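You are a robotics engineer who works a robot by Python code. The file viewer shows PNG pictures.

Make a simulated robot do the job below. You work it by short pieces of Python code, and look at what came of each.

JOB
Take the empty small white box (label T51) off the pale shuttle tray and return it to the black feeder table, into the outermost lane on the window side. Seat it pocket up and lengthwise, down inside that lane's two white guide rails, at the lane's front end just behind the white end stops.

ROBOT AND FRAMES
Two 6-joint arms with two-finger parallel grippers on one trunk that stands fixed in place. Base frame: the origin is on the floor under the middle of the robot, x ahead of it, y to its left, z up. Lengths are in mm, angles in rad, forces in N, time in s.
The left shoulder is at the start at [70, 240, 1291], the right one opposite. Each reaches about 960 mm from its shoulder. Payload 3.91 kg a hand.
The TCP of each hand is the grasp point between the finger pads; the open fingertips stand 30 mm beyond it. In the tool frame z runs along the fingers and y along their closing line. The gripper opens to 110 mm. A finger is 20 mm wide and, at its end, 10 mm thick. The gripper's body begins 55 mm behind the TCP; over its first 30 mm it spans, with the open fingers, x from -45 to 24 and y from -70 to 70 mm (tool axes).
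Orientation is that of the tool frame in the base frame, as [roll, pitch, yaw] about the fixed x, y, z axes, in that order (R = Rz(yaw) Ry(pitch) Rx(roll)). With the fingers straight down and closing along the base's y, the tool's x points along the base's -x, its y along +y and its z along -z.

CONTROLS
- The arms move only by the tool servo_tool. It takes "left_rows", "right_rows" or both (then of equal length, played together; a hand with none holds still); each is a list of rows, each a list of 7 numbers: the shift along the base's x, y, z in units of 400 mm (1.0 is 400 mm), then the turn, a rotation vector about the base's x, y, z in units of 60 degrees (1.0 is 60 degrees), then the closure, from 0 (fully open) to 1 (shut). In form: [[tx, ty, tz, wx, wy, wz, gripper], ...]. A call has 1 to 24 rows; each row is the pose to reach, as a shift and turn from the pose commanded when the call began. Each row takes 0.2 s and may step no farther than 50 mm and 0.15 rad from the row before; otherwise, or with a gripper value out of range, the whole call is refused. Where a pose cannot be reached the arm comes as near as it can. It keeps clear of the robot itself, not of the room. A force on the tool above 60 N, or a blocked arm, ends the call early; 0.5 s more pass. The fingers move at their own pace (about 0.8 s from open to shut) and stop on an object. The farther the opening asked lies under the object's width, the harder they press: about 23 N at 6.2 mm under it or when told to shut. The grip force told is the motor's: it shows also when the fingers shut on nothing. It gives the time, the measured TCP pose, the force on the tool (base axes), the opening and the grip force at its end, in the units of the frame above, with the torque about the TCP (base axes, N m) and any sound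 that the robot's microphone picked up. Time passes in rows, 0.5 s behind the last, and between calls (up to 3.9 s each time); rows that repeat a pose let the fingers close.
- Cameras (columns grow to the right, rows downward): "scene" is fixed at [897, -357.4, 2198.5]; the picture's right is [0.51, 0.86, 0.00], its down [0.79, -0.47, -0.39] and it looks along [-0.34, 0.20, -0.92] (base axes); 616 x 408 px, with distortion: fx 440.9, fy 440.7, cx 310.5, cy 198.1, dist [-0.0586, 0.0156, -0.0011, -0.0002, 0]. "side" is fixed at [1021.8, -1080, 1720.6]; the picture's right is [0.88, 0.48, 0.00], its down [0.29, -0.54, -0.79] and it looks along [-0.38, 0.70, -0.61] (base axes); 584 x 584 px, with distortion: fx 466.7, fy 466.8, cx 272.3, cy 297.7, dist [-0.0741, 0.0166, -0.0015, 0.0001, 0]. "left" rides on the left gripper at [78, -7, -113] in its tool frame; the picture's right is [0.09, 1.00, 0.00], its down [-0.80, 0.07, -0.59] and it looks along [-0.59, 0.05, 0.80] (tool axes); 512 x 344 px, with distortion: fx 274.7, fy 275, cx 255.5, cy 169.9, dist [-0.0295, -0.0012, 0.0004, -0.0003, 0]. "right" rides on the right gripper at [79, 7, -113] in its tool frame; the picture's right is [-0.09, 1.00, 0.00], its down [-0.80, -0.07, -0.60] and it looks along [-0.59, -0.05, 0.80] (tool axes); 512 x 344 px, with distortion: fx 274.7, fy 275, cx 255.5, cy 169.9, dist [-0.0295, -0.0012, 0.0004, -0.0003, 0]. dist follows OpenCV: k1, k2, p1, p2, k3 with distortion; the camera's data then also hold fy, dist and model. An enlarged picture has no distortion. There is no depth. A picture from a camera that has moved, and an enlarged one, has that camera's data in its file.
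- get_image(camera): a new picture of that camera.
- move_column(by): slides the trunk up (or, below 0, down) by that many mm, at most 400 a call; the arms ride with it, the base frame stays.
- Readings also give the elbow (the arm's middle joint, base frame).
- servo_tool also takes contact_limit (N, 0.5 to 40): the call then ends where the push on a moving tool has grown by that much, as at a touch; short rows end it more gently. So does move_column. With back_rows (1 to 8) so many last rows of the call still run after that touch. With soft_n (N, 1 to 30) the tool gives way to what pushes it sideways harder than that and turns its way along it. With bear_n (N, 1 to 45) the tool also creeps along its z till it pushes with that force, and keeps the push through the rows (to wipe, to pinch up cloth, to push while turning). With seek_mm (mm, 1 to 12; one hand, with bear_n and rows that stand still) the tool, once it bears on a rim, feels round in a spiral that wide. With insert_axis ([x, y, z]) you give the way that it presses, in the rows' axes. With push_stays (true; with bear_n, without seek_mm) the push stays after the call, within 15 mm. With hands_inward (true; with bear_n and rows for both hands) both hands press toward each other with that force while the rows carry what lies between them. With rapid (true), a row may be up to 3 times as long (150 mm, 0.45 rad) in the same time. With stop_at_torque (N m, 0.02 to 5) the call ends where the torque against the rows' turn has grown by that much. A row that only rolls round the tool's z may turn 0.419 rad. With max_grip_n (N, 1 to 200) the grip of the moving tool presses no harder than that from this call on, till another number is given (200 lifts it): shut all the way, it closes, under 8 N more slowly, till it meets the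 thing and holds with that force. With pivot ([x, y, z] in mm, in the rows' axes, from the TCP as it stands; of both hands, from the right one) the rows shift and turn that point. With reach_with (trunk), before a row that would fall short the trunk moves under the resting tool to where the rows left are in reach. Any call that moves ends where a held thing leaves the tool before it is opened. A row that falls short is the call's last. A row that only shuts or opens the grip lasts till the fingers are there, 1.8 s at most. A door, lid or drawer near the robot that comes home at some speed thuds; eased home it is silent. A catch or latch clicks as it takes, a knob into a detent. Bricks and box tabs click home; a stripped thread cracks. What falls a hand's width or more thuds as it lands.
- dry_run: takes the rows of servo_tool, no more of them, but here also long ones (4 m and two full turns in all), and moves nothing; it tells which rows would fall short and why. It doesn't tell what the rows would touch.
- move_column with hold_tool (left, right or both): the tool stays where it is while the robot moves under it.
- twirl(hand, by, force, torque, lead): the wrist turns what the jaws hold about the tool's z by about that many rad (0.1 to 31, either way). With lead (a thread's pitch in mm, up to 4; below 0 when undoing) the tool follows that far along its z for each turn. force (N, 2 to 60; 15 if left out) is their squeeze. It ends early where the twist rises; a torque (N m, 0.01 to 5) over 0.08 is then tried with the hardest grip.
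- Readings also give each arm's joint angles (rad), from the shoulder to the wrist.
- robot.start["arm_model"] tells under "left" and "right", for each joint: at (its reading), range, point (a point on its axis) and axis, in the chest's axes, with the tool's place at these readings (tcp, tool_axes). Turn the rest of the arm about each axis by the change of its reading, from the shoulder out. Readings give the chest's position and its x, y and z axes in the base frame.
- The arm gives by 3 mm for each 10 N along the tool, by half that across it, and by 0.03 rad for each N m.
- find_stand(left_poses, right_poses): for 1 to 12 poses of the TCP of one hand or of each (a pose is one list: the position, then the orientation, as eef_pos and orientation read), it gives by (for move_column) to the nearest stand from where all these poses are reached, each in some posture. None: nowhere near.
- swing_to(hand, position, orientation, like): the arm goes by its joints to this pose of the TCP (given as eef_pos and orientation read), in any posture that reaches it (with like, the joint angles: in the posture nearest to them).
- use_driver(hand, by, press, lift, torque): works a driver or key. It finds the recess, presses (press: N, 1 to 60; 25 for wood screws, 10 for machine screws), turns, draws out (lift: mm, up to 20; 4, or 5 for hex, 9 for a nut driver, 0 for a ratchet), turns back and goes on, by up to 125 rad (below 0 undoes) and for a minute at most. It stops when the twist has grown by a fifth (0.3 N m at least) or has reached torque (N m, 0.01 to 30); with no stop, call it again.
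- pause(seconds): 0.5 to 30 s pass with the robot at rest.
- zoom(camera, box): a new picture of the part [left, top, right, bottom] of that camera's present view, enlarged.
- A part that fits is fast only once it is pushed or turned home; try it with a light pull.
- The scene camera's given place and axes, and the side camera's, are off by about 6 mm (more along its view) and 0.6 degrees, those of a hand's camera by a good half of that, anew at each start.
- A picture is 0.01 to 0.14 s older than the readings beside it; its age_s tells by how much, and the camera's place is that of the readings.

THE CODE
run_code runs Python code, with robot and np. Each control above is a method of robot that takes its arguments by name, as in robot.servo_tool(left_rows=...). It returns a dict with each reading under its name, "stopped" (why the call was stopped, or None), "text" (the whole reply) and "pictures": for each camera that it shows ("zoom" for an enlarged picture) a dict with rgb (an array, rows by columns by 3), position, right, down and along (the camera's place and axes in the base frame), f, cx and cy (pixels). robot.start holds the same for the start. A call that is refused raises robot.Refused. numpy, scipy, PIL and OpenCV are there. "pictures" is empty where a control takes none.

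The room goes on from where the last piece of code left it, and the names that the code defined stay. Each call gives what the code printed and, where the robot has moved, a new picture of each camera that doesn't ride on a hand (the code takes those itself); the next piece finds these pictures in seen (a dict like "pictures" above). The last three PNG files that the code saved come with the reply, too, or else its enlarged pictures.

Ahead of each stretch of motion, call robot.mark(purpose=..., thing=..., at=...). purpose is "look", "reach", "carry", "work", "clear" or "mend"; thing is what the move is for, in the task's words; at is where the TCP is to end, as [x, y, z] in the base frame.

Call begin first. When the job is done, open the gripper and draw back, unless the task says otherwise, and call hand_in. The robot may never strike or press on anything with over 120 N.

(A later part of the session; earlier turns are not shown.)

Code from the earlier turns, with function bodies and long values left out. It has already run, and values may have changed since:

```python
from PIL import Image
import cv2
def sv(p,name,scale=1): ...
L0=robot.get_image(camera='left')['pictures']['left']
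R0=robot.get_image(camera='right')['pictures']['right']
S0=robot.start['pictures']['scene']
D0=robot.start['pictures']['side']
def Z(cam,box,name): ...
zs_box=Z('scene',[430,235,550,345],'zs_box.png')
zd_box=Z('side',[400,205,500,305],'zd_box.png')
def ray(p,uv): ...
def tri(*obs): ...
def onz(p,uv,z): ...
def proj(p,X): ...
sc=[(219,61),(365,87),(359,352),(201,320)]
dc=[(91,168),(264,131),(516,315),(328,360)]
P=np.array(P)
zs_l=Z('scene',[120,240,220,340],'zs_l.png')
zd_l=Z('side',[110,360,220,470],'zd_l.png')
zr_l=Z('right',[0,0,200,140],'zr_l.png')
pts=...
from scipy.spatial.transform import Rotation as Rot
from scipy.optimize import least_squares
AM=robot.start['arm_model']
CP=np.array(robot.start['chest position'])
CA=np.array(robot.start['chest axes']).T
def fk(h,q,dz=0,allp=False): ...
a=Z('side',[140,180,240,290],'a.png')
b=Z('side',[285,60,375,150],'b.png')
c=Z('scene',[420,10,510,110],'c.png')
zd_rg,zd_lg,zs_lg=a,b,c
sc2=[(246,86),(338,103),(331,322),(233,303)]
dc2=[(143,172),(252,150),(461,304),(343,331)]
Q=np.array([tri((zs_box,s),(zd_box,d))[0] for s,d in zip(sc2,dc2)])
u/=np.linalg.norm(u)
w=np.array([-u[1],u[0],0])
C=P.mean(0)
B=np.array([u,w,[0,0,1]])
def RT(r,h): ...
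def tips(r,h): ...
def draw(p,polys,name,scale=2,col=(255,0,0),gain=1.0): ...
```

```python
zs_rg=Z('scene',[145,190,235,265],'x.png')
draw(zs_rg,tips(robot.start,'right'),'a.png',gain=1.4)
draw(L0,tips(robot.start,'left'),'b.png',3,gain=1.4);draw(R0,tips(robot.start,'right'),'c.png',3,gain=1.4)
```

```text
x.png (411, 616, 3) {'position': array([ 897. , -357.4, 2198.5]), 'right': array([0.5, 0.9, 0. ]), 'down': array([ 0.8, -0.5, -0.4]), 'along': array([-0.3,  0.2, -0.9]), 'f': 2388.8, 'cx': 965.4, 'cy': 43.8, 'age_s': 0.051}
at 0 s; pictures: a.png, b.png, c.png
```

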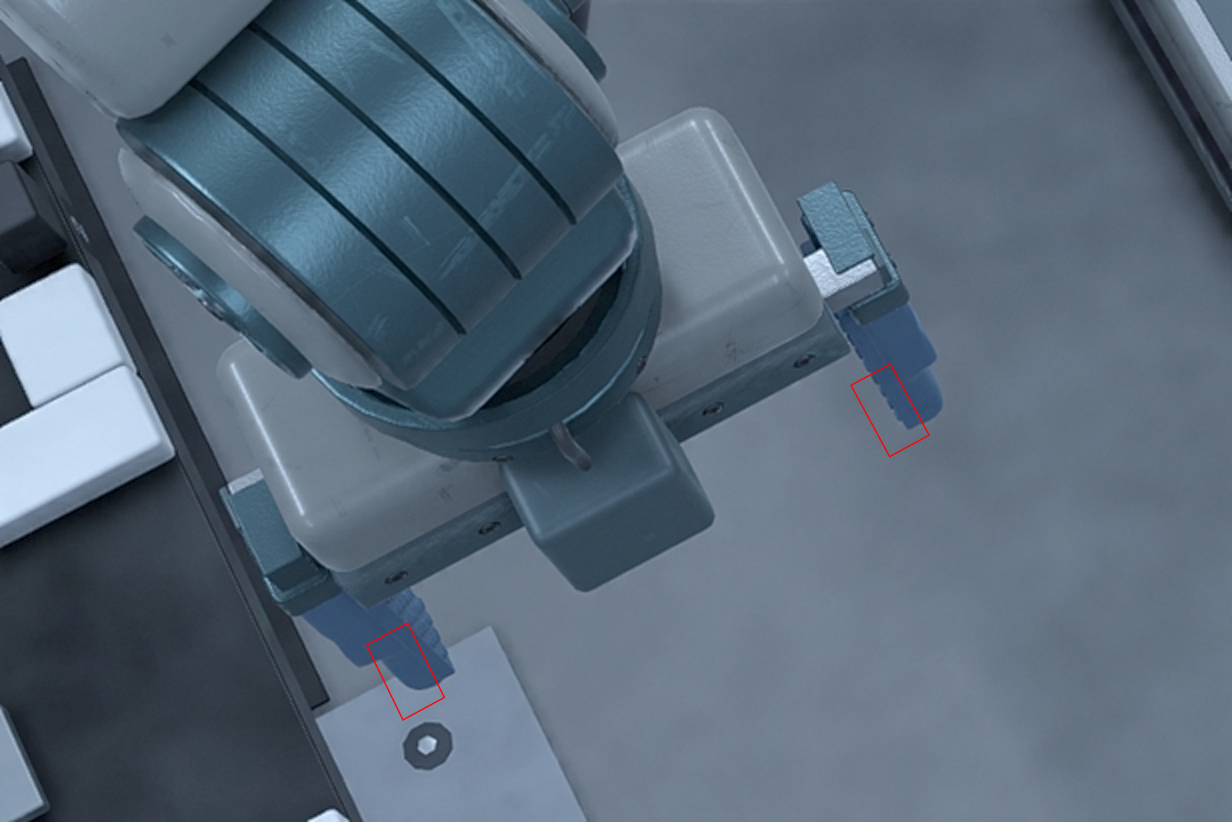

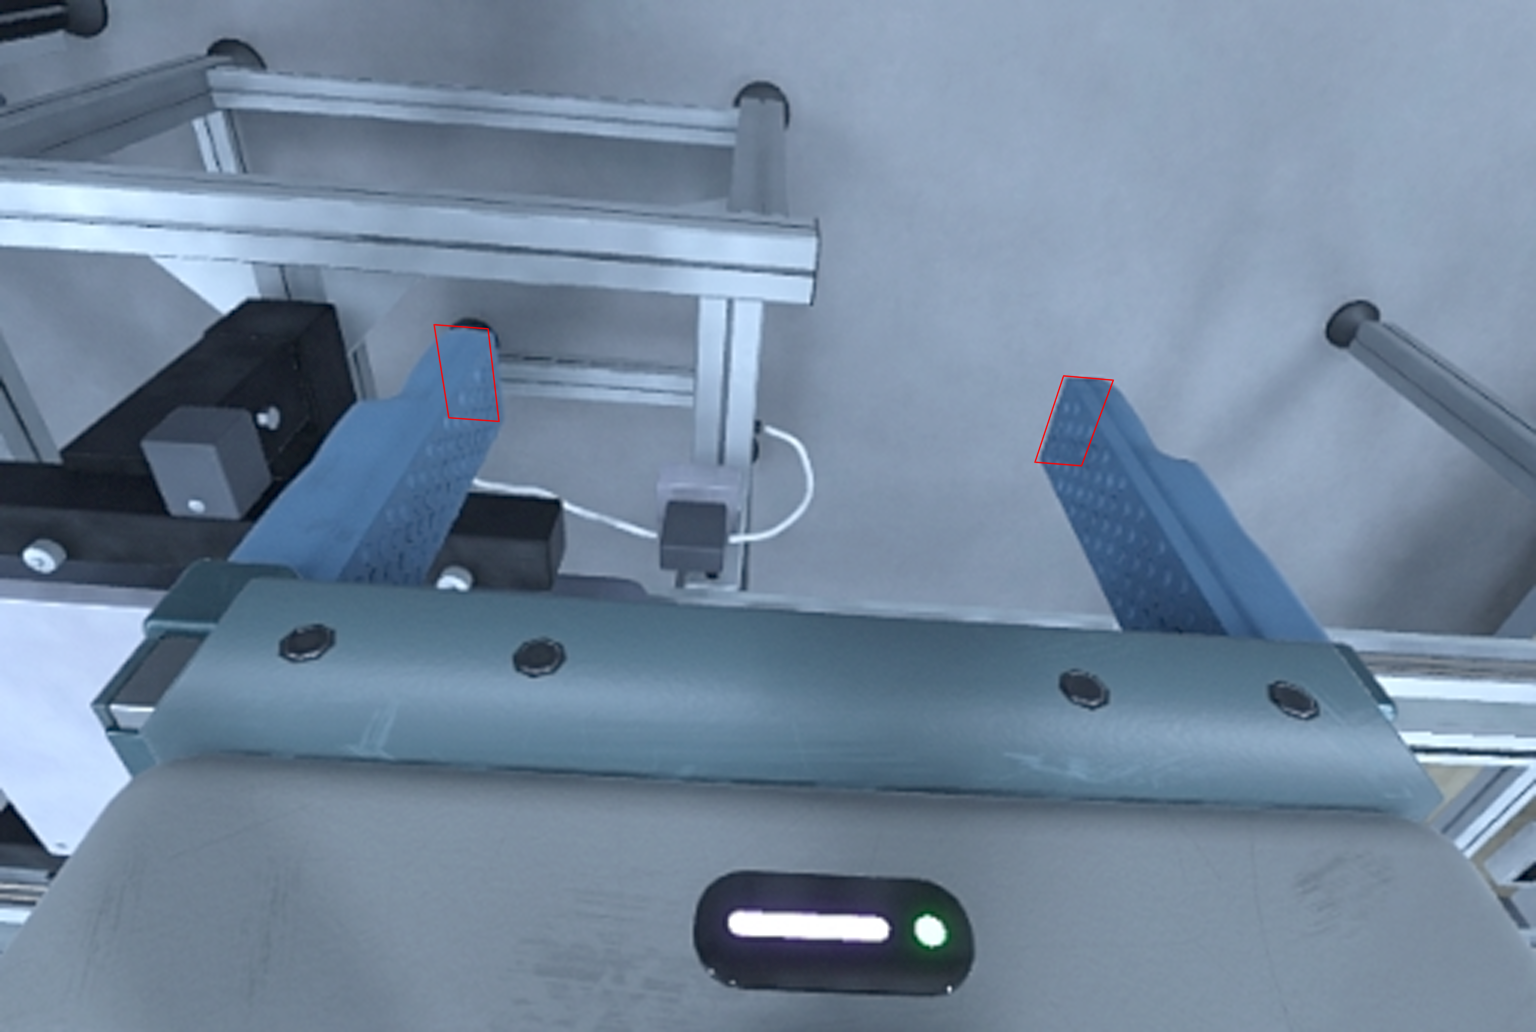

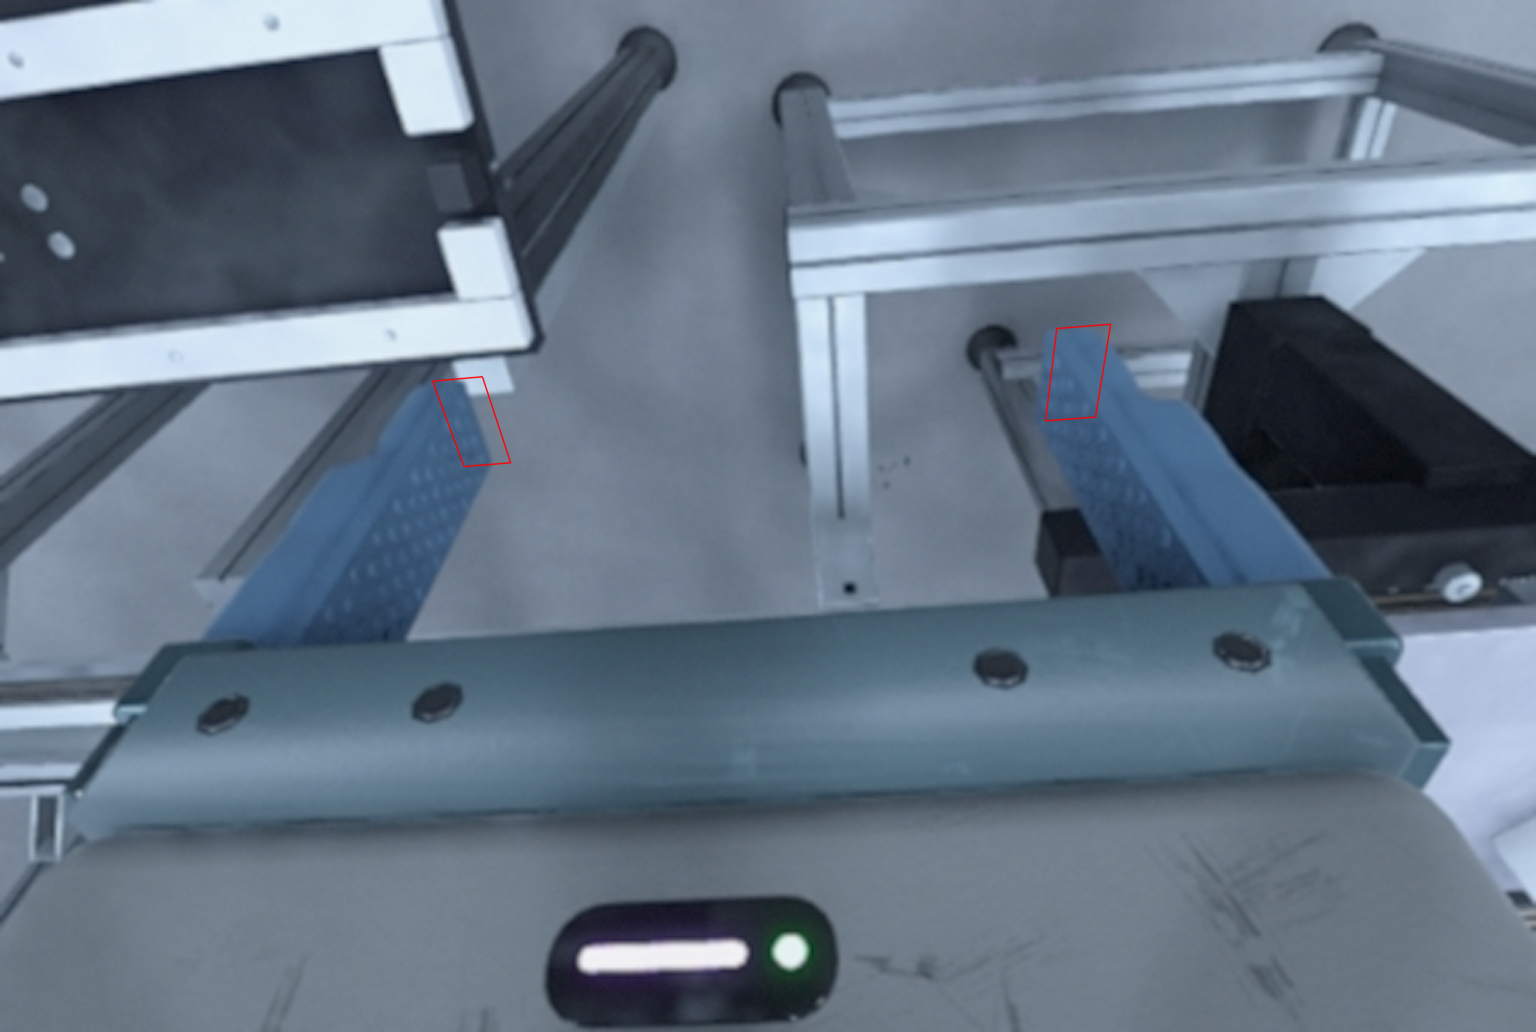

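```python
CAMS=['scene','side','left','right']
def corr(p,x):
    M=np.array([p['right'],p['down'],p['along']],float).T
    U,_,Vt=np.linalg.svd(M);M=U@Vt
    M2=M@Rot.from_rotvec(x[:3]).as_matrix()
    q=dict(p);q['position']=np.array(p['position'])+M@x[3:6];q['right'],q['down'],q['along']=M2.T
    return q
def un(uv,s): return ((uv[0]+.5)/s-.5,(uv[1]+.5)/s-.5)
def tp(r,h,x,y,z=30):
    R,t=RT(r,h);return R@np.array([x,y,z],float)+t
st=robot.start
KN=[ # cam,pic,uv,X,sigma mm
('side',zd_rg,un((652,777),2),tp(st,'right',10,55),.7),('side',zd_rg,un((728,800),2),tp(st,'right',-10,55),.7),
('side',zd_rg,un((286,1065),2),tp(st,'right',10,-65),1),('side',zd_rg,un((368,1094),2),tp(st,'right',-10,-65),1),
('side',zd_lg,un((579,925),2),tp(st,'left',10,55),.7),('side',zd_lg,un((646,936),2),tp(st,'left',-10,55),.7),
('side',zd_lg,un((399,1057),2),tp(st,'left',10,-65),1),('side',zd_lg,un((469,1068),2),tp(st,'left',-10,-65),1),
('scene',zs_lg,un((379,671),2),tp(st,'left',10,-65),1),('scene',zs_lg,un((415,711),2),tp(st,'left',-10,-65),1),('scene',zs_lg,un((693,563),2),tp(st,'left',-10,55),1),
('scene',zs_rg,un((456,672),2),tp(st,'right',-10,-55),.7),('scene',zs_rg,un((908,430),2),tp(st,'right',-10,55),.7),
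('left',L0,un((500,425),3),tp(st,'left',-10,-55),.6),('left',L0,un((492,332),3),tp(st,'left',10,-55),.6),
('left',L0,un((1040,462),3),tp(st,'left',-10,55),.6),('left',L0,un((1067,378),3),tp(st,'left',10,55),.6),
('right',R0,un((491,465),3),tp(st,'right',-10,-55),.6),('right',R0,un((463,380),3),tp(st,'right',10,-55),.6),
('right',R0,un((1038,423),3),tp(st,'right',-10,55),.6),('right',R0,un((1045,331),3),tp(st,'right',10,55),.6),
]
TIE={}
for k,(s,d,r) in pts.items(): TIE[k]=[('scene',zs_l,s),('side',zd_l,d),('right',zr_l,r)]
TIE['screw near 2']=[('scene',zs_l,(49,245)),('right',zr_l,(24,49))]
TIE['screw far 2']=[('side',zd_l,(133,568)),('right',zr_l,(164,294))]
for i in range(4):
    TIE['box%d'%i]=[('scene',zs_box,sc[i]),('side',zd_box,dc[i])]
    TIE['pk%d'%i]=[('scene',zs_box,sc2[i]),('side',zd_box,dc2[i])]
TIE['trayscrew']=[('scene',zs_box,(464,257)),('side',zd_box,(512,286))]
TIE['trayscrew0']=[('scene',S0,un((695,604),2)),('side',D0,un((709,614),2)),('left',L0,un((62,847),3))]
TIE['roller0']=[('scene',S0,un((665,590),2)),('side',D0,un((672,624),2)),('right',R0,un((1462,586),3))]
TIE['roller1']=[('scene',S0,un((744,543),2)),('side',D0,un((708,571),2)),('left',L0,un((39,560),3))]
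LEVEL=[['pk0','pk1','pk2','pk3'],['screw near rail 1','screw far rail 1','screw near 2','screw far 2'],['trayscrew','trayscrew0'],['roller0','roller1']]
def perr(p,uv,X):
    o,v=ray(p,uv);d=X-o;e=d-v*(d@v);return np.array([e@p['right'],e@p['down'],e@p['along']])
def solve():
    global CX,PT
    def res(x):
        global PT
        cx={c:x[6*i:6*i+6] for i,c in enumerate(CAMS)};r=[]
        for c in CAMS:
            k=1 if c in('scene','side') else .55
            r+=list(cx[c][:3]/(.007*k))+list(cx[c][3:]/(np.array([4,4,7])*k))
        for c,p,uv,X,s in KN: r+=list(perr(corr(p,cx[c]),uv,X)/s)
        PT={}
        for k,obs in TIE.items():
            ob=[(corr(p,cx[c]),uv) for c,p,uv in obs];X,_=tri(*ob);PT[k]=X
            for p,uv in ob: r+=list(perr(p,uv,X)/max(.6,.6*np.linalg.norm(X-p['position'])/p['f']))
        for g in LEVEL:
            z=np.array([PT[k][2] for k in g]);r+=list((z-z.mean())/1.2)
        return np.array(r)
    s=least_squares(res,np.zeros(24),x_scale=np.tile([.005]*3+[4]*3,4),loss='soft_l1',diff_step=None)
    r=res(s.x);CX={c:s.x[6*i:6*i+6] for i,c in enumerate(CAMS)}
    print('rms',np.sqrt((r**2).mean()),'max',abs(r).max())
    for c in CAMS: print(c,np.degrees(CX[c][:3]).round(2).tolist(),CX[c][3:])
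    for k in PT: print(k,PT[k])
solve()
```

```text
rms 7.011745799841408 max 56.52556820124333
scene [-0.33, -0.1, -0.19] [-1.3 -1.5 -0.7]
side [0.03, 0.36, 0.02] [-1.4  1.5 -2.2]
left [0.41, -0.28, 0.35] [-0.1  0.5  0.5]
right [-0.02, -0.59, -0.0] [ 4.7 -1.1  3.9]
screw near rail 1 [ 406.3 -640.6  913. ]
screw far rail 1 [ 550.2 -640.6  913.5]
stop near inner corner [ 420.7 -597.5  912.3]
stop near mid corner [ 456.4 -598.4  911. ]
stop far mid corner [ 500.  -597.7  911. ]
stop far inner corner [ 535.7 -598.6  911.6]
far rail end [ 564.  -569.5  909.4]
screw near 2 [ 405.6 -761.2  912. ]
screw far 2 [ 549.9 -760.8  913.3]
box0 [ 832.9  176.3 1040.9]
pk0 [ 858.4  180.4 1043.4]
box1 [ 904.2  256.4 1042.6]
pk1 [ 903.2  230.7 1043.5]
box2 [1047.9  127.5 1043.6]
pk2 [1022.7  123.7 1044.3]
box3 [ 975.4   46.8 1042.4]
pk3 [ 977.4   72.9 1044.1]
trayscrew [1043.8  266.3  982. ]
trayscrew0 [ 816.6 -133.8 1017.3]
roller0 [ 718.  -157.1  972.2]
roller1 [732.  -58.4 962.1]
at 0 s; pictures: none, as the robot has not moved
```

```python
TIE['trayscrew0']=TIE['trayscrew0'][:2];TIE['roller1']=TIE['roller1'][:2]
TIE['roller2']=[('scene',S0,un((818,497),2)),('side',D0,un((738,525),2))]
TIE['roller3']=[('scene',S0,un((889,454),2)),('side',D0,un((765,484),2))]
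solve()
for k in('roller1','roller2','roller3','trayscrew0'): print(k,proj(corr(L0,CX['left']),PT[k])*3+1,proj(corr(R0,CX['right']),PT[k])*3+1)
print(proj(corr(R0,CX['right']),PT['roller0'])*3+1)
```

```text
rms 3.767465083594702 max 40.242122121077095
scene [-0.27, -0.15, -0.17] [-0.6 -0.2 -0.5]
side [0.09, 0.28, 0.13] [-0.2  2.9 -1.7]
left [0.01, -0.03, 0.08] [-0.7 -0.5  0.4]
right [0.03, -0.65, -0.0] [ 4.8 -1.   3.9]
screw near rail 1 [ 405.8 -640.6  913.5]
screw far rail 1 [ 549.7 -640.8  913.8]
stop near inner corner [ 420.2 -597.6  912.8]
stop near mid corner [ 456.  -598.5  911.4]
stop far mid corner [ 499.5 -597.9  911.3]
stop far inner corner [ 535.3 -598.7  911.9]
far rail end [ 563.5 -569.7  909.7]
screw near 2 [ 405.1 -761.3  912.4]
screw far 2 [ 549.5 -760.9  913.6]
box0 [ 832.5  176.3 1039.9]
pk0 [ 858.   180.3 1042.4]
box1 [ 903.9  256.4 1041.4]
pk1 [ 902.9  230.7 1042.3]
box2 [1047.5  127.6 1042.1]
pk2 [1022.3  123.7 1042.9]
box3 [ 975.1   46.8 1041.1]
pk3 [ 977.    72.8 1042.8]
trayscrew [1043.3  266.4  980.5]
trayscrew0 [ 772.6 -169.2  981.7]
roller0 [ 717.7 -157.4  971.9]
roller1 [733.6 -60.9 966.4]
roller2 [732.6  69.1 966.8]
roller3 [733.4 196.8 970.4]
roller1 [[ 27.4 563.5]] [[1476.9  593.4]]
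roller2 [[235.3 577. ]] [[1705.8  575.6]]
roller3 [[440.6 595.7]] [[1922.7  564. ]]
trayscrew0 [[-129.2  614. ]] [[1278.   674.5]]
[[1318.3  591. ]]
at 0 s; pictures: none, as the robot has not moved
```

```python
TIE['roller0']=TIE['roller0'][:2]
TIE['roller1']+= [('left',L0,un((38,560),3)),('right',R0,un((1464,587),3))]
LEVEL[3]=['roller0','roller1','roller2','roller3']
solve()
Pb=np.array([PT['box%d'%i] for i in range(4)]);Pk=np.array([PT['pk%d'%i] for i in range(4)])
u=(Pb[2]+Pb[3]-Pb[0]-Pb[1]+Pk[2]+Pk[3]-Pk[0]-Pk[1]);u[2]=0;u/=np.linalg.norm(u);w=np.array([-u[1],u[0],0]);C=Pk.mean(0)
print(C,np.degrees(np.arctan2(u[1],u[0])));B=np.array([u,w,[0,0,1]]);print((Pb-C)@B.T)
```

```text
rms 0.45056410608166947 max 2.633623115063794
scene [-0.22, -0.06, -0.19] [-2.3  0.7  0.4]
side [0.11, 0.25, 0.13] [ 0.5  3.4 -1. ]
left [-0.03, -0.31, 0.04] [ 0.1 -0.6  0.1]
right [0.07, -0.21, 0.13] [ 3.3 -0.6  1.5]
screw near rail 1 [ 405.4 -639.8  912.3]
screw far rail 1 [ 549.5 -639.8  912.7]
stop near inner corner [ 419.8 -596.8  911.5]
stop near mid corner [ 455.6 -597.6  910.2]
stop far mid corner [ 499.2 -596.9  910.2]
stop far inner corner [ 535.1 -597.7  910.8]
far rail end [ 563.3 -568.7  908.7]
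screw near 2 [ 404.8 -760.3  911.2]
screw far 2 [ 549.3 -759.9  912.2]
box0 [ 832.4  176.7 1039.5]
pk0 [ 857.8  180.8 1041.9]
box1 [ 903.7  256.9 1040.9]
pk1 [ 902.7  231.2 1041.9]
box2 [1047.3  127.9 1041.6]
pk2 [1022.1  124.  1042.5]
box3 [ 974.9   47.1 1040.7]
pk3 [ 976.8   73.1 1042.4]
trayscrew [1043.2  267.   979.9]
trayscrew0 [ 772.4 -168.8  981.3]
roller0 [ 732.9 -192.   966.4]
roller1 [733.2 -59.8 964.3]
roller2 [732.4  69.6 966.3]
roller3 [733.2 197.5 969.9]
[ 939.9  152.3 1042.2] -42.064166120630404
[[-96.2 -53.9  -2.7]
 [-97.   53.4  -1.2]
 [ 96.1  53.9  -0.5]
 [ 96.5 -54.6  -1.5]]
at 0 s; pictures: none, as the robot has not moved
```

```python
from scipy.spatial.transform import Slerp
from scipy.interpolate import CubicSpline
RD=np.diag([-1.,1,-1])
def ori(yaw,tilt=0): return Rot.from_euler('z',yaw,degrees=True).as_matrix()@Rot.from_euler('y',-tilt,degrees=True).as_matrix()@RD
def rpy(R): return Rot.from_matrix(R).as_euler('xyz').tolist()
def ik(h,X,R,q0):
    idx=[0,1,3,4,5,6];rg=np.array(AM[h]['range'])[idx]
    def f(x):
        q=np.zeros(7);q[idx]=x;p,Rt=fk(h,q)
        return np.r_[p-X,200*Rot.from_matrix(Rt@R.T).as_rotvec()]
    s=least_squares(f,np.clip(np.array(q0)[idx],rg[:,0]+1e-4,rg[:,1]-1e-4),bounds=(rg[:,0],rg[:,1]))
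    q=np.zeros(7);q[idx]=s.x;return q,np.linalg.norm(s.fun)
def bez(Pc,t):
    Pc=[np.array(p,float) for p in Pc]
    while len(Pc)>1: Pc=[(1-t)*a+t*b for a,b in zip(Pc[:-1],Pc[1:])]
    return Pc[0]
def ease(t): return t*t*(3-2*t)
def path(r,h,ctrl,R1,n,g0,g1=None,rot_span=(0,1)):
    R0_,t0=RT(r,h);g1=g0 if g1 is None else g1
    tt=np.linspace(0,1,400);cur=np.array([bez([t0]+list(ctrl),t) for t in tt])
    sl=np.r_[0,np.cumsum(np.linalg.norm(np.diff(cur,axis=0),axis=1))];sl/=max(sl[-1],1e-9)
    rv=Rot.from_matrix(R1@R0_.T).as_rotvec();rows=[]
    for i in range(1,n+1):
        e=ease(i/n);p=np.array([np.interp(e,sl,cur[:,k]) for k in range(3)])
        a=np.clip((e-rot_span[0])/(rot_span[1]-rot_span[0]),0,1)
        rows.append([*map(float,(p-t0)/400),*map(float,rv*a/(np.pi/3)),float(g0+(g1-g0)*min(1,e*1.5))])
    return rows
def chk(r,h,rows,every=3):
    R0_,t0=RT(r,h);q=r[h+'_joint angles'];A=np.array([[0]*7]+rows)
    print('max step',np.linalg.norm(np.diff(A[:,:3],axis=0),axis=1).max()*400,np.linalg.norm(np.diff(A[:,3:6],axis=0),axis=1).max()*np.pi/3)
    for i,rw in enumerate(rows):
        X=t0+400*np.array(rw[:3]);q,e=ik(h,X,Rot.from_rotvec(np.array(rw[3:6])*np.pi/3).as_matrix()@R0_,q)
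        if i%every==0 or i==len(rows)-1 or e>1: print(i,X,q.round(2).tolist(),round(e,1))
    return q
cur=robot.start
yawB=-42.1;C=np.array([939.9,152.3,1041.]);u=np.array([np.cos(np.radians(yawB)),np.sin(np.radians(yawB)),0]);w=np.array([-u[1],u[0],0]);ez=np.array([0,0,1.])
GL=C-32*u-42.7*w+3*ez;RL=ori(yawB,42);print(GL,RL[:,2].round(2).tolist())
PRE=GL-35*u+55*ez
rows=path(cur,'left',[PRE-100*u+90*ez,PRE],RL,17,0,.5)
q=chk(cur,'left',rows)
print(robot.dry_run(left_rows=rows)['text'])
q,e=ik('left',GL,RL,q);print(q.round(2).tolist(),e)
for Ch,yw in(([600,-230,1100],-90),([620,-200,1100],-80)):
    uu=np.array([np.cos(np.radians(yw)),np.sin(np.radians(yw)),0]);ww=np.array([-uu[1],uu[0],0])
    ql,e=ik('left',Ch-32*uu-42.7*ww+3*ez,ori(yw,42),q);print('L',ql.round(2).tolist(),e,fk('left',ql,allp=True)[2][3])
    qr,e=ik('right',Ch+18*uu+42.7*ww+4*ez,ori(yw),cur['right_joint angles']);print('R',qr.round(2).tolist(),e,fk('right',qr,allp=True)[2][3])
qr,e=ik('right',np.array([520,-715,962]),ori(-90),qr);print('R lane',qr.round(2).tolist(),e,fk('right',qr,allp=True)[2][3])
```

```text
[ 887.5  142.1 1044. ] [0.5, -0.45, -0.74]
max step 43.10135076311247 0.09040156041964481
0 [ 455.   376.2 1235.1] [-0.22, 2.57, 0.0, 2.07, 2.43, -0.93, 0.32] 1.6
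1 [ 467.6  370.7 1233.3] [-0.24, 2.57, 0.0, 2.06, 2.45, -0.89, 0.28] 7.1
2 [ 487.2  362.2 1230.4] [-0.26, 2.57, 0.0, 2.04, 2.48, -0.83, 0.22] 15.6
3 [ 512.8  350.9 1226.3] [-0.29, 2.57, 0.0, 2.01, 2.53, -0.75, 0.13] 26.7
4 [ 543.   337.4 1221.2] [-0.34, 2.57, 0.0, 1.98, 2.61, -0.65, -0.0] 40.0
5 [ 576.9  322.1 1214.9] [-0.39, 2.57, 0.0, 1.95, 2.74, -0.55, -0.19] 55.3
6 [ 613.2  305.3 1207.3] [-0.43, 2.57, 0.0, 1.93, 2.86, -0.43, -0.38] 73.1
7 [ 650.8  287.5 1198.5] [-0.46, 2.57, 0.0, 1.94, 2.86, -0.28, -0.45] 97.4
8 [ 688.5  269.1 1188.5] [-0.49, 2.57, 0.0, 1.95, 2.86, -0.15, -0.52] 127.1
9 [ 725.   250.5 1177.1] [-0.52, 2.57, 0.0, 1.96, 2.86, -0.05, -0.59] 159.7
10 [ 759.1  232.3 1164.5] [-0.71, 2.57, 0.0, 1.74, 1.08, 0.48, 1.17] 160.5
11 [ 789.8  215.  1150.9] [-0.76, 2.57, 0.0, 1.71, 1.21, 0.55, 0.98] 184.8
12 [ 815.7  199.1 1136.8] [-0.81, 2.57, 0.0, 1.68, 1.3, 0.61, 0.86] 207.7
13 [ 836.1  185.5 1123. ] [-0.84, 2.57, 0.0, 1.66, 1.35, 0.66, 0.77] 227.5
14 [ 850.5  174.8 1110.8] [-0.87, 2.57, 0.0, 1.64, 1.38, 0.7, 0.7] 242.7
15 [ 858.8  168.  1102.2] [-0.89, 2.57, 0.0, 1.64, 1.4, 0.72, 0.67] 252.4
16 [ 861.6  165.5 1099. ] [-0.89, 2.57, 0.0, 1.63, 1.4, 0.72, 0.65] 255.8
left hand would fall short: row 2, 3, 4, 5, 6, 7, 8, 9, 10, 11, 12, 13, 14, 15, 16, 17 (row 2: joint 2 at its end (1 is at the shoulder); short by 15.0 mm and 0.035 rad; another posture of the arm reaches the last pose; with reach_with the robot looks for a place from which the rows are in reach)
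[-0.98, 2.57, 0.0, 1.61, 1.45, 0.76, 0.58] 296.17592774541345
L [-0.71, 2.57, 0.0, 2.41, 1.49, 0.77, -0.2] 397.1733982141496 [ 308.   463.3 1540.5]
R [-0.66, 2.57, 0.0, 1.9, 0.06, 0.37, -2.03] 150.63645712245412 [ 294.9 -463.2 1552.2]
L [-0.71, 2.57, 0.0, 2.39, 1.54, 0.77, -0.13] 380.64201051265786 [ 308.5  463.3 1540. ]
R [-0.67, 2.57, 0.0, 1.91, 0.33, 0.35, -2.46] 184.56028191086781 [ 297.5 -463.2 1549.9]
R lane [-1.07, 2.18, 0.0, 1.14, -0.57, 0.82, -2.06] 4.921594825582898e-13 [ 283.6 -576.8 1386.5]
at 0 s; pictures: scene, side
```

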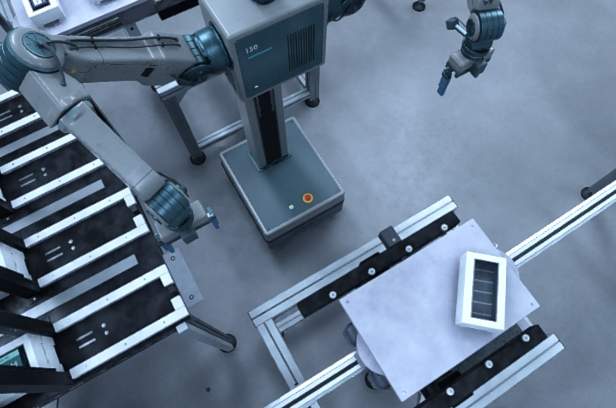

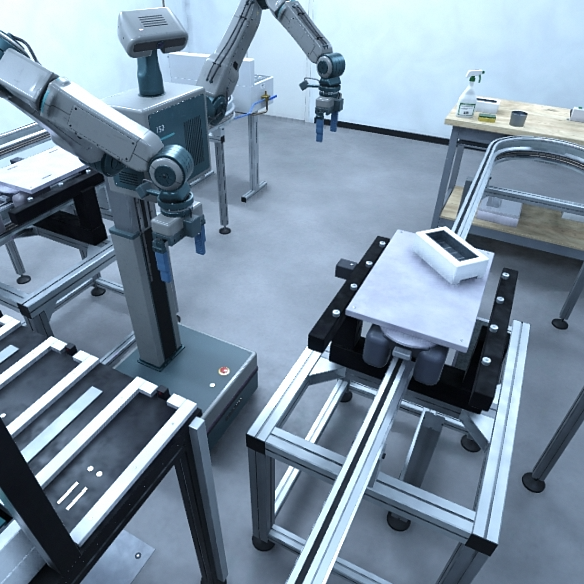

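```python
def ikz(h,X,R,q0,dz=0): return ik(h,np.array(X,float)-[0,0,dz],R,q0)
def allik(h,X,R,dz=0):
    out=[];rng=np.random.default_rng(0);rg=np.array(AM[h]['range'])
    for k in range(25):
        q,e=ikz(h,X,R,rng.uniform(rg[:,0],rg[:,1]),dz)
        if e<.5 and not any(abs(q-o).max()<.05 for o in out): out.append(q)
    return out
def show(nm,h,X,R,dz=0):
    print(nm,np.array(X),'dz',dz)
    for q in allik(h,X,R,dz): print('   ',q.round(2).tolist(),'elbow',fk(h,q,dz,True)[2][3])
def uw(yw):
    uu=np.array([np.cos(np.radians(yw)),np.sin(np.radians(yw)),0]);return uu,np.array([-uu[1],uu[0],0])
show('pre','left',PRE,RL);show('grasp','left',GL,RL)
for Ch,yw in(([600,-110,1060],-90),):
    uu,ww=uw(yw)
    show('HL','left',Ch-32*uu-42.7*ww+3*ez,ori(yw,42))
    show('HR','right',Ch+18*uu+42.7*ww+4*ez,ori(yw))
    show('HR flip','right',Ch+18*uu+42.7*ww+4*ez,ori(yw+180))
    show('HR up','right',Ch+18*uu+42.7*ww+4*ez,ori(yw),100)
show('lane','right',[520,-715,962],ori(-90));show('lane','right',[520,-715,962],ori(90));show('lane','right',[520,-715,962],ori(-90),100)
```

```text
pre [ 861.6  165.5 1099. ] dz 0
    [1.04, 0.02, 0.0, 0.97, -2.66, 1.45, 2.48] elbow [ 433.4  247.  1103.6]
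    [1.04, 0.02, 0.0, 0.97, 0.48, -1.45, -0.67] elbow [ 433.4  247.1 1103.7]
grasp [ 887.5  142.1 1044. ] dz 0
    [1.08, -0.02, 0.0, 0.74, -2.67, 1.26, 2.41] elbow [ 439.3  232.4 1115.6]
    [1.08, -0.02, 0.0, 0.74, 0.47, -1.26, -0.74] elbow [ 439.4  232.5 1115.6]
HL [ 557.3  -78.  1063. ] dz 0
HR [ 642.7 -128.  1064. ] dz 0
HR flip [ 642.7 -128.  1064. ] dz 0
HR up [ 642.7 -128.  1064. ] dz 100
lane [ 520 -715  962] dz 0
    [0.47, 0.96, 0.0, 1.14, -2.3, 1.77, -1.93] elbow [ 192.3 -576.8 1093.1]
    [0.47, 0.96, 0.0, 1.14, 0.84, -1.77, 1.21] elbow [ 192.3 -576.8 1093.1]
    [-1.07, 2.18, 0.0, 1.14, 2.57, -0.82, 1.08] elbow [ 283.7 -576.7 1386.5]
    [-1.07, 2.18, 0.0, 1.14, -0.57, 0.82, -2.06] elbow [ 283.6 -576.8 1386.5]
lane [ 520 -715  962] dz 0
    [0.47, 0.96, 0.0, 1.14, 0.84, -1.77, -1.93] elbow [ 192.2 -576.9 1093.1]
    [-1.07, 2.18, 0.0, 1.14, -0.57, 0.82, 1.08] elbow [ 283.5 -576.9 1386.5]
    [0.47, 0.96, 0.0, 1.14, -2.3, 1.77, 1.21] elbow [ 192.2 -576.9 1093.2]
    [-1.07, 2.18, 0.0, 1.14, 2.57, -0.82, -2.06] elbow [ 283.6 -576.8 1386.5]
lane [ 520 -715  962] dz 100
    [0.43, 0.86, 0.0, 0.98, -2.38, 1.59, -2.0] elbow [ 199.  -551.1 1158.5]
    [0.43, 0.86, 0.0, 0.98, 0.76, -1.59, 1.14] elbow [ 199.1 -551.  1158.5]
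at 0 s; pictures: none, as the robot has not moved
```

```python
ZC={}
for h in('left','right'):
    X,Rz,ps=fk(h,np.zeros(7),allp=True);ax=[]
    for i in range(7):
        q=np.zeros(7);q[i]=.1;ax.append(Rot.from_matrix(fk(h,q)[1]@Rz.T).as_rotvec()*10)
    print(h,X,Rz.round(2).tolist(),np.array(ps),np.array(ax).round(2).tolist())
    es=np.linspace(.1,2.5,200);ws=[]
    for e in es:
        q=np.zeros(7);q[3]=e;p=fk(h,q,allp=True)[2];ws.append(p[5]-p[1])
    ZC[h]=(ps[1],Rz,np.array(ax),es,np.array(ws))
```

```text
left [ 69.2 240.1 332.4] [[-1.0, 0.0, 0.0], [0.0, 1.0, 0.0], [-0.0, 0.0, -1.0]] [[  69.   165.9 1292.4]
 [  69.   240.1 1292.4]
 [  69.   240.  1169.4]
 [  89.1  240.   882.4]
 [  69.   240.   767.2]
 [  69.1  240.   522.4]
 [  69.1  240.   467.4]] [[-0.0, -1.0, 0.0], [1.0, -0.0, 0.0], [-0.0, -0.0, 0.0], [-0.0, -1.0, -0.0], [-0.0, -0.0, 1.0], [-0.0, -1.0, -0.0], [-0.0, -0.0, 1.0]]
right [  69.1 -240.   332.5] [[-1.0, 0.0, 0.0], [0.0, 1.0, 0.0], [-0.0, 0.0, -1.0]] [[  68.8 -165.7 1292.4]
 [  68.8 -239.9 1292.4]
 [  68.8 -239.9 1169.4]
 [  88.9 -240.   882.4]
 [  69.  -239.9  767.3]
 [  69.  -239.9  522.5]
 [  69.  -239.9  467.5]] [[-0.0, -1.0, 0.0], [-1.0, 0.0, -0.0], [0.0, -0.0, -0.0], [-0.0, -1.0, -0.0], [0.0, 0.0, -1.0], [-0.0, -1.0, -0.0], [0.0, 0.0, -1.0]]
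at 0 s; pictures: none, as the robot has not moved
```

```python
from math import sin,cos,atan2,acos,asin,pi,hypot
def Ry(a): return np.array([[cos(a),0,sin(a)],[0,1,0],[-sin(a),0,cos(a)]])
def Rx(a): return np.array([[1,0,0],[0,cos(a),-sin(a)],[0,sin(a),cos(a)]])
def Rz(a): return np.array([[cos(a),-sin(a),0],[sin(a),cos(a),0],[0,0,1]])
def ori(yaw,tilt=0): return Rz(np.radians(yaw))@Ry(-np.radians(tilt))@RD
wrap=lambda a:(a+pi)%(2*pi)-pi
def aik(h,X,R,dz=0,flip=False,up=False):
    S,_,_,es,ws=ZC[h];sg=1 if h=='left' else -1
    W=np.array(X,float)-190*R[:,2]-S-[0,0,dz];d=np.linalg.norm(W);ds=np.linalg.norm(ws,axis=1)
    e=np.interp(-d,-ds,es);a=np.interp(e,es,ws[:,0]);b=np.interp(e,es,ws[:,2])
    if d>771: e=.1-(d-771)/50
    q1=asin(np.clip(sg*W[1]/-b,-1,1))
    if up: q1=pi-q1
    q0=wrap(atan2(W[0],-W[2])-atan2(a,-b*cos(q1)))
    M=(Ry(-q0)@Rx(sg*q1)@Ry(-e)).T@R@RD
    be=acos(np.clip(M[2,2],-1,1));al=atan2(M[1,2],M[0,2]);ga=atan2(M[2,1],-M[2,0])
    if flip: be,al,ga=-be,wrap(al+pi),wrap(ga+pi)
    return np.array([q0,q1,0,e,sg*al,-be,sg*ga])
print(aik('left',GL,RL).round(2).tolist(),aik('right',[520,-715,962],ori(-90),0,True).round(2).tolist())
def marg(q): return min((q[1]+.401)*2,2.007-abs(q[5]),q[3]-.3)
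from scipy.optimize import differential_evolution
for tl in(35,42,50):
  for tr in(0,-15,-25,15):
    for wr in(42.7,):
        def f(x,full=False):
            uu,ww=uw(x[3]);Ch=np.array(x[:3])
            ql=aik('left',Ch-32*uu-42.7*ww+3*ez,ori(x[3],tl));qr=aik('right',Ch+18*uu+wr*ww+4*ez,ori(x[3],tr),0,True)
            if full: return ql.round(2).tolist(),qr.round(2).tolist()
            return -min(marg(ql),marg(qr))
        for zmin in(1075,1000):
            s=differential_evolution(f,[(500,950),(-300,200),(zmin,1200),(-100,0)],seed=0,maxiter=40,popsize=10,polish=False)
            print(tl,tr,zmin,round(-s.fun,2),s.x,f(s.x,True))
```

```text
[1.08, -0.02, 0.0, 0.74, 0.47, -1.26, -0.74] [0.47, 0.96, 0.0, 1.14, -2.3, 1.77, -1.93]
35 0 1075 0.19 [ 779.4 -110.8 1075.6 -100. ] ([1.1, -0.31, 0.0, 0.8, 0.48, -1.82, -1.33], [1.31, -0.14, 0.0, 0.49, 3.1, 1.8, -1.27])
35 0 1000 0.22 [ 767.7  -95.1 1001.4  -99.3] ([0.96, -0.29, 0.0, 0.86, 0.45, -1.77, -1.39], [1.19, -0.17, 0.0, 0.52, 3.08, 1.72, -1.26])
35 -15 1075 0.21 [ 790.1 -106.2 1075.3  -99.9] ([1.13, -0.29, 0.0, 0.73, 0.5, -1.79, -1.35], [1.29, -0.08, 0.0, 0.52, -2.91, 1.74, -1.27])
35 -15 1000 0.26 [ 777.3  -87.6 1000.1  -99.8] ([1.0, -0.27, 0.0, 0.79, 0.47, -1.75, -1.42], [1.16, -0.11, 0.0, 0.56, -2.93, 1.66, -1.28])
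35 -25 1075 0.23 [ 795.3 -103.  1075.3 -100. ] ([1.15, -0.29, 0.0, 0.69, 0.51, -1.78, -1.36], [1.27, -0.04, 0.0, 0.53, -2.73, 1.69, -1.28])
35 -25 1000 0.27 [ 782.8  -85.  1001.1  -99.8] ([1.02, -0.26, 0.0, 0.76, 0.48, -1.73, -1.43], [1.15, -0.07, 0.0, 0.57, -2.75, 1.61, -1.3])
35 15 1075 0.15 [ 758.5  -45.6 1075.6  -72.2] ([0.83, -0.33, 0.0, 1.33, 0.32, -1.86, -0.91], [1.31, -0.32, 0.0, 0.45, 2.79, 1.76, -1.64])
35 15 1000 0.19 [ 751.1  -90.8 1000.7  -96.9] ([0.89, -0.3, 0.0, 1.0, 0.43, -1.81, -1.34], [1.19, -0.24, 0.0, 0.49, 2.8, 1.78, -1.28])
42 0 1075 0.2 [ 778.7 -115.3 1075.2  -99.7] ([1.07, -0.29, 0.0, 0.81, 0.61, -1.79, -1.32], [1.3, -0.14, 0.0, 0.5, 3.1, 1.81, -1.28])
42 0 1000 0.26 [ 763.1  -96.  1000.1  -97.5] ([0.92, -0.27, 0.0, 0.91, 0.58, -1.74, -1.36], [1.17, -0.17, 0.0, 0.57, 3.08, 1.74, -1.3])
42 -15 1075 0.25 [ 788.2 -113.3 1077.9  -99.9] ([1.11, -0.28, 0.0, 0.74, 0.62, -1.76, -1.34], [1.28, -0.07, 0.0, 0.55, -2.9, 1.76, -1.28])
42 -15 1000 0.29 [ 775.5  -95.8 1000.1  -99.8] ([0.99, -0.26, 0.0, 0.78, 0.6, -1.71, -1.42], [1.15, -0.1, 0.0, 0.59, -2.93, 1.68, -1.28])
42 -25 1075 0.26 [ 793.6 -111.4 1080.3  -99.9] ([1.14, -0.27, 0.0, 0.7, 0.63, -1.75, -1.35], [1.26, -0.03, 0.0, 0.56, -2.72, 1.71, -1.28])
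42 -25 1000 0.29 [ 782.6  -95.9 1013.4  -99.8] ([1.02, -0.25, 0.0, 0.75, 0.61, -1.71, -1.42], [1.15, -0.06, 0.0, 0.6, -2.74, 1.65, -1.3])
42 15 1075 0.2 [ 756.5  -62.6 1075.2  -78.1] ([0.83, -0.3, 0.0, 1.31, 0.48, -1.81, -0.97], [1.28, -0.3, 0.0, 0.51, 2.79, 1.81, -1.57])
42 15 1000 0.24 [ 745.3  -72.5 1000.1  -87.4] ([0.77, -0.28, 0.0, 1.18, 0.52, -1.76, -1.19], [1.16, -0.28, 0.0, 0.54, 2.77, 1.76, -1.42])
50 0 1075 0.2 [ 748.5  -20.2 1075.3  -77.1] ([0.76, -0.2, 0.0, 1.41, 0.68, -1.77, -0.95], [1.29, -0.29, 0.0, 0.5, 3.06, 1.81, -1.53])
50 0 1000 0.27 [ 750.   -67.3 1000.   -80.7] ([0.71, -0.26, 0.0, 1.25, 0.63, -1.65, -1.11], [1.16, -0.23, 0.0, 0.57, 3.05, 1.74, -1.54])
50 -15 1075 0.25 [ 786.7 -101.4 1075.   -99.9] ([1.08, -0.23, 0.0, 0.76, 0.78, -1.75, -1.35], [1.27, -0.09, 0.0, 0.55, -2.91, 1.75, -1.26])
50 -15 1000 0.32 [ 773.3  -96.5 1001.   -99.7] ([0.96, -0.23, 0.0, 0.77, 0.75, -1.69, -1.44], [1.14, -0.1, 0.0, 0.62, -2.93, 1.69, -1.28])
50 -25 1075 0.29 [ 790.9 -111.5 1075.2  -99.9] ([1.1, -0.25, 0.0, 0.71, 0.77, -1.72, -1.37], [1.24, -0.03, 0.0, 0.59, -2.72, 1.72, -1.28])
50 -25 1000 0.34 [ 778.1 -102.1 1003.5  -99.9] ([0.99, -0.23, 0.0, 0.73, 0.75, -1.67, -1.45], [1.12, -0.05, 0.0, 0.64, -2.74, 1.65, -1.3])
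50 15 1075 0.21 [ 759.4  -67.8 1075.4  -74.9] ([0.77, -0.29, 0.0, 1.35, 0.57, -1.7, -0.94], [1.28, -0.3, 0.0, 0.51, 2.79, 1.8, -1.63])
50 15 1000 0.25 [ 748.6  -79.3 1004.5  -82.9] ([0.73, -0.27, 0.0, 1.23, 0.63, -1.66, -1.13], [1.16, -0.27, 0.0, 0.55, 2.77, 1.75, -1.5])
at 0 s; pictures: none, as the robot has not moved
```

```python
for dz in(0,80):
  for tr in(0,12):
    Ch=np.array([785,-100,1076.]);yw=-92;uu,ww=uw(yw)
    HL=Ch-32*uu-42.7*ww+3*ez;HR=Ch+18*uu+42.7*ww+4*ez;RR=ori(yw+180,tr)
    print('dz',dz,'tr',tr)
    print(' HL',aik('left',HL,ori(yw,42),dz).round(2).tolist(),' out',aik('left',HL-50*uu+50*ez,ori(yw,42),dz).round(2).tolist())
    print(' HR',aik('right',HR,RR,dz).round(2).tolist(),' pre',aik('right',HR-45*RR[:,2],RR,dz).round(2).tolist())
    LP=np.array([520,-717,1000.])
    for t in np.linspace(0,1,7):
        X=bez([HR,[800,-400,1080],[660,-620,1040],LP],t);print('   ',X,aik('right',X,ori(90,tr),dz).round(2).tolist())
def sweep(h,qa,qb):
    for t in np.linspace(0,1,9):
        X,R,ps=fk(h,np.array(qa)*(1-t)+np.array(qb)*t,allp=True);print('  tcp',X,'z',R[:,2].round(2).tolist(),'elbow',ps[3],'wrist',ps[5])
print('left');sweep('left',cur['left_joint angles'],aik('left',PRE,RL))
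print('right');sweep('right',cur['right_joint angles'],aik('right',HR-45*RR[:,2],RR))
```

```text
dz 0 tr 0
 HL [1.01, -0.28, 0.0, 0.93, 0.58, -1.76, -1.2]  out [1.06, -0.21, 0.0, 1.01, 0.66, -1.88, -1.16]
 HR [1.41, -0.16, 0.0, 0.28, -0.03, -1.69, -1.38]  pre [1.47, -0.16, 0.0, 0.28, -0.02, -1.75, -1.38]
    [ 827.  -119.5 1080. ] [1.41, -0.16, 0.0, 0.28, -0.03, -1.69, -1.42]
    [ 804.6 -254.4 1076.9] [1.21, 0.02, 0.0, 0.71, 0.01, -1.91, -1.59]
    [ 766.5 -377.5 1068.1] [1.1, 0.21, 0.0, 0.89, 0.11, -2.0, -1.72]
    [ 715.9 -487.1 1055. ] [0.99, 0.41, 0.0, 1.01, 0.24, -2.03, -1.81]
    [ 655.8 -581.3 1038.5] [0.87, 0.61, 0.0, 1.08, 0.42, -2.01, -1.87]
    [ 589.5 -658.5 1019.8] [0.72, 0.8, 0.0, 1.12, 0.62, -1.95, -1.91]
    [ 520. -717. 1000.] [0.51, 1.0, 0.0, 1.17, 0.86, -1.84, -1.92]
dz 0 tr 12
 HL [1.01, -0.28, 0.0, 0.93, 0.58, -1.76, -1.2]  out [1.06, -0.21, 0.0, 1.01, 0.66, -1.88, -1.16]
 HR [1.34, -0.11, 0.0, 0.42, 0.18, -1.73, -1.4]  pre [1.39, -0.1, 0.0, 0.44, 0.2, -1.8, -1.39]
    [ 827.  -119.5 1080. ] [1.35, -0.11, 0.0, 0.39, 0.19, -1.72, -1.44]
    [ 804.6 -254.4 1076.9] [1.21, 0.08, 0.0, 0.69, 0.25, -1.9, -1.56]
    [ 766.5 -377.5 1068.1] [1.12, 0.27, 0.0, 0.83, 0.35, -1.99, -1.68]
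    [ 715.9 -487.1 1055. ] [1.02, 0.46, 0.0, 0.91, 0.48, -2.02, -1.78]
    [ 655.8 -581.3 1038.5] [0.92, 0.64, 0.0, 0.95, 0.62, -2.02, -1.87]
    [ 589.5 -658.5 1019.8] [0.78, 0.82, 0.0, 0.98, 0.78, -1.97, -1.94]
    [ 520. -717. 1000.] [0.6, 0.99, 0.0, 1.01, 0.99, -1.89, -1.99]
dz 80 tr 0
 HL [0.94, -0.27, 0.0, 0.85, 0.56, -1.65, -1.3]  out [0.96, -0.21, 0.0, 0.97, 0.62, -1.78, -1.26]
 HR [1.39, -0.16, 0.0, 0.03, -0.03, -1.42, -1.38]  pre [1.4, -0.16, 0.0, 0.21, -0.03, -1.61, -1.38]
    [ 827.  -119.5 1080. ] [1.39, -0.16, 0.0, 0.03, -0.03, -1.42, -1.41]
    [ 804.6 -254.4 1076.9] [1.13, 0.02, 0.0, 0.64, 0.01, -1.77, -1.59]
    [ 766.5 -377.5 1068.1] [1.01, 0.21, 0.0, 0.84, 0.11, -1.85, -1.72]
    [ 715.9 -487.1 1055. ] [0.9, 0.4, 0.0, 0.94, 0.25, -1.88, -1.81]
    [ 655.8 -581.3 1038.5] [0.78, 0.58, 0.0, 1.01, 0.42, -1.86, -1.88]
    [ 589.5 -658.5 1019.8] [0.64, 0.76, 0.0, 1.05, 0.6, -1.8, -1.93]
    [ 520. -717. 1000.] [0.45, 0.93, 0.0, 1.08, 0.81, -1.7, -1.96]
dz 80 tr 12
 HL [0.94, -0.27, 0.0, 0.85, 0.56, -1.65, -1.3]  out [0.96, -0.21, 0.0, 0.97, 0.62, -1.78, -1.26]
 HR [1.31, -0.11, 0.0, 0.26, 0.18, -1.54, -1.44]  pre [1.3, -0.1, 0.0, 0.4, 0.18, -1.67, -1.42]
    [ 827.  -119.5 1080. ] [1.33, -0.11, 0.0, 0.21, 0.18, -1.52, -1.48]
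    [ 804.6 -254.4 1076.9] [1.13, 0.08, 0.0, 0.62, 0.25, -1.76, -1.59]
    [ 766.5 -377.5 1068.1] [1.03, 0.26, 0.0, 0.76, 0.35, -1.85, -1.71]
    [ 715.9 -487.1 1055. ] [0.94, 0.45, 0.0, 0.84, 0.47, -1.88, -1.81]
    [ 655.8 -581.3 1038.5] [0.84, 0.62, 0.0, 0.87, 0.61, -1.87, -1.91]
    [ 589.5 -658.5 1019.8] [0.71, 0.78, 0.0, 0.88, 0.76, -1.82, -2.0]
    [ 520. -717. 1000.] [0.54, 0.92, 0.0, 0.9, 0.94, -1.76, -2.06]
left
  tcp [ 446.8  378.3 1238.7] z [0.0, -0.0, -1.0] elbow [ 156.1  467.  1623.2] wrist [ 446.5  378.3 1428.7]
  tcp [ 490.1  459.3 1277.4] z [0.27, -0.07, -0.96] elbow [ 100.1  562.2 1544.9] wrist [ 438.9  472.9 1459.9]
  tcp [ 520.5  543.8 1286.9] z [0.49, -0.11, -0.87] elbow [  73.3  625.3 1434.2] wrist [ 428.3  564.2 1451.8]
  tcp [ 552.2  611.9 1259.4] z [0.63, -0.12, -0.77] elbow [  85.   649.9 1310.5] wrist [ 432.5  634.8 1405.2]
  tcp [ 599.8  641.  1201.3] z [0.7, -0.14, -0.7] elbow [ 134.7  633.5 1195.5] wrist [ 466.   667.3 1333.7]
  tcp [ 669.4  612.3 1133.1] z [0.72, -0.19, -0.67] elbow [ 212.8  577.9 1108.9] wrist [ 532.6  647.7 1260.1]
  tcp [ 752.5  517.3 1081.5] z [0.69, -0.27, -0.67] elbow [ 302.3  488.5 1063.6] wrist [ 622.   568.9 1209.6]
  tcp [ 826.2  361.7 1068.1] z [0.61, -0.37, -0.7] elbow [ 382.4  374.4 1063.9] wrist [ 710.6  432.6 1201.2]
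  tcp [ 861.6  165.1 1099.1] z [0.5, -0.45, -0.74] elbow [ 433.5  246.8 1103.7] wrist [ 767.2  250.4 1240.2]
right
  tcp [ 464.3 -437.3 1200. ] z [0.0, -0.0, -1.0] elbow [ 164.1 -529.3 1567.5] wrist [ 464. -437. 1390.]
  tcp [ 570.6 -483.7 1296. ] z [0.62, 0.34, -0.71] elbow [  99.7 -603.5 1480.4] wrist [ 452.3 -547.3 1430.4]
  tcp [ 617.6 -603.1 1402. ] z [0.96, 0.25, -0.09] elbow [  78.  -643.7 1365.4] wrist [ 434.3 -650.1 1419.7]
  tcp [ 615.8 -757.3 1424.6] z [0.92, -0.19, 0.33] elbow [ 106.3 -646.3 1248.3] wrist [ 440.3 -721.6 1361.2]
  tcp [ 627.  -862.8 1330.6] z [0.72, -0.65, 0.27] elbow [ 178.5 -610.9 1155.2] wrist [ 491.1 -740.1 1279.9]
  tcp [ 696.2 -842.  1178.1] z [0.58, -0.8, -0.18] elbow [ 276.4 -540.9 1105.9] wrist [ 586.5 -690.7 1212.6]
  tcp [ 799.9 -673.3 1065.6] z [0.52, -0.54, -0.66] elbow [ 374.7 -442.8 1108.7] wrist [ 701.6 -570.3 1191.4]
  tcp [ 863.3 -406.1 1052.4] z [0.36, -0.09, -0.93] elbow [ 447.2 -325.8 1158.4] wrist [ 795.  -388.8 1228.8]
  tcp [ 826.9 -129.1 1124. ] z [0.01, 0.21, -0.98] elbow [ 473.7 -200.7 1237.5] wrist [ 825.4 -168.6 1309.9]
at 0 s; pictures: none, as the robot has not moved
```

```python
PRE=GL-60*u+85*ez
ql=aik('left',PRE,RL);print(ql.round(2).tolist())
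robot.mark(purpose='reach',thing='small white box T51',at=GL.tolist())
try:
    cur=robot.swing_to(hand='left',position=PRE.tolist(),orientation=rpy(RL),like=ql.tolist())
    print(cur['text'])
    L1=robot.get_image(camera='left')['pictures']['left'];cur1=cur
    def rect(C,u,w,a,b,z=0): return np.array([C+s*a*u+t*b*w+z*ez for s,t in[(-1,-1),(-1,1),(1,1),(1,-1)]])
    draw(corr(L1,CX['left']),[rect(C,u,w,97,54),rect(C,u,w,81,34),rect(C,u,w,97,54,-60)],'a.png',3,gain=1.2)
except robot.Refused as e: print('refused',e)
```

```text
[1.03, 0.05, 0.0, 1.09, 0.51, -1.54, -0.63]
refused it found no way there; nothing moved
at 0 s; pictures: scene, side
```

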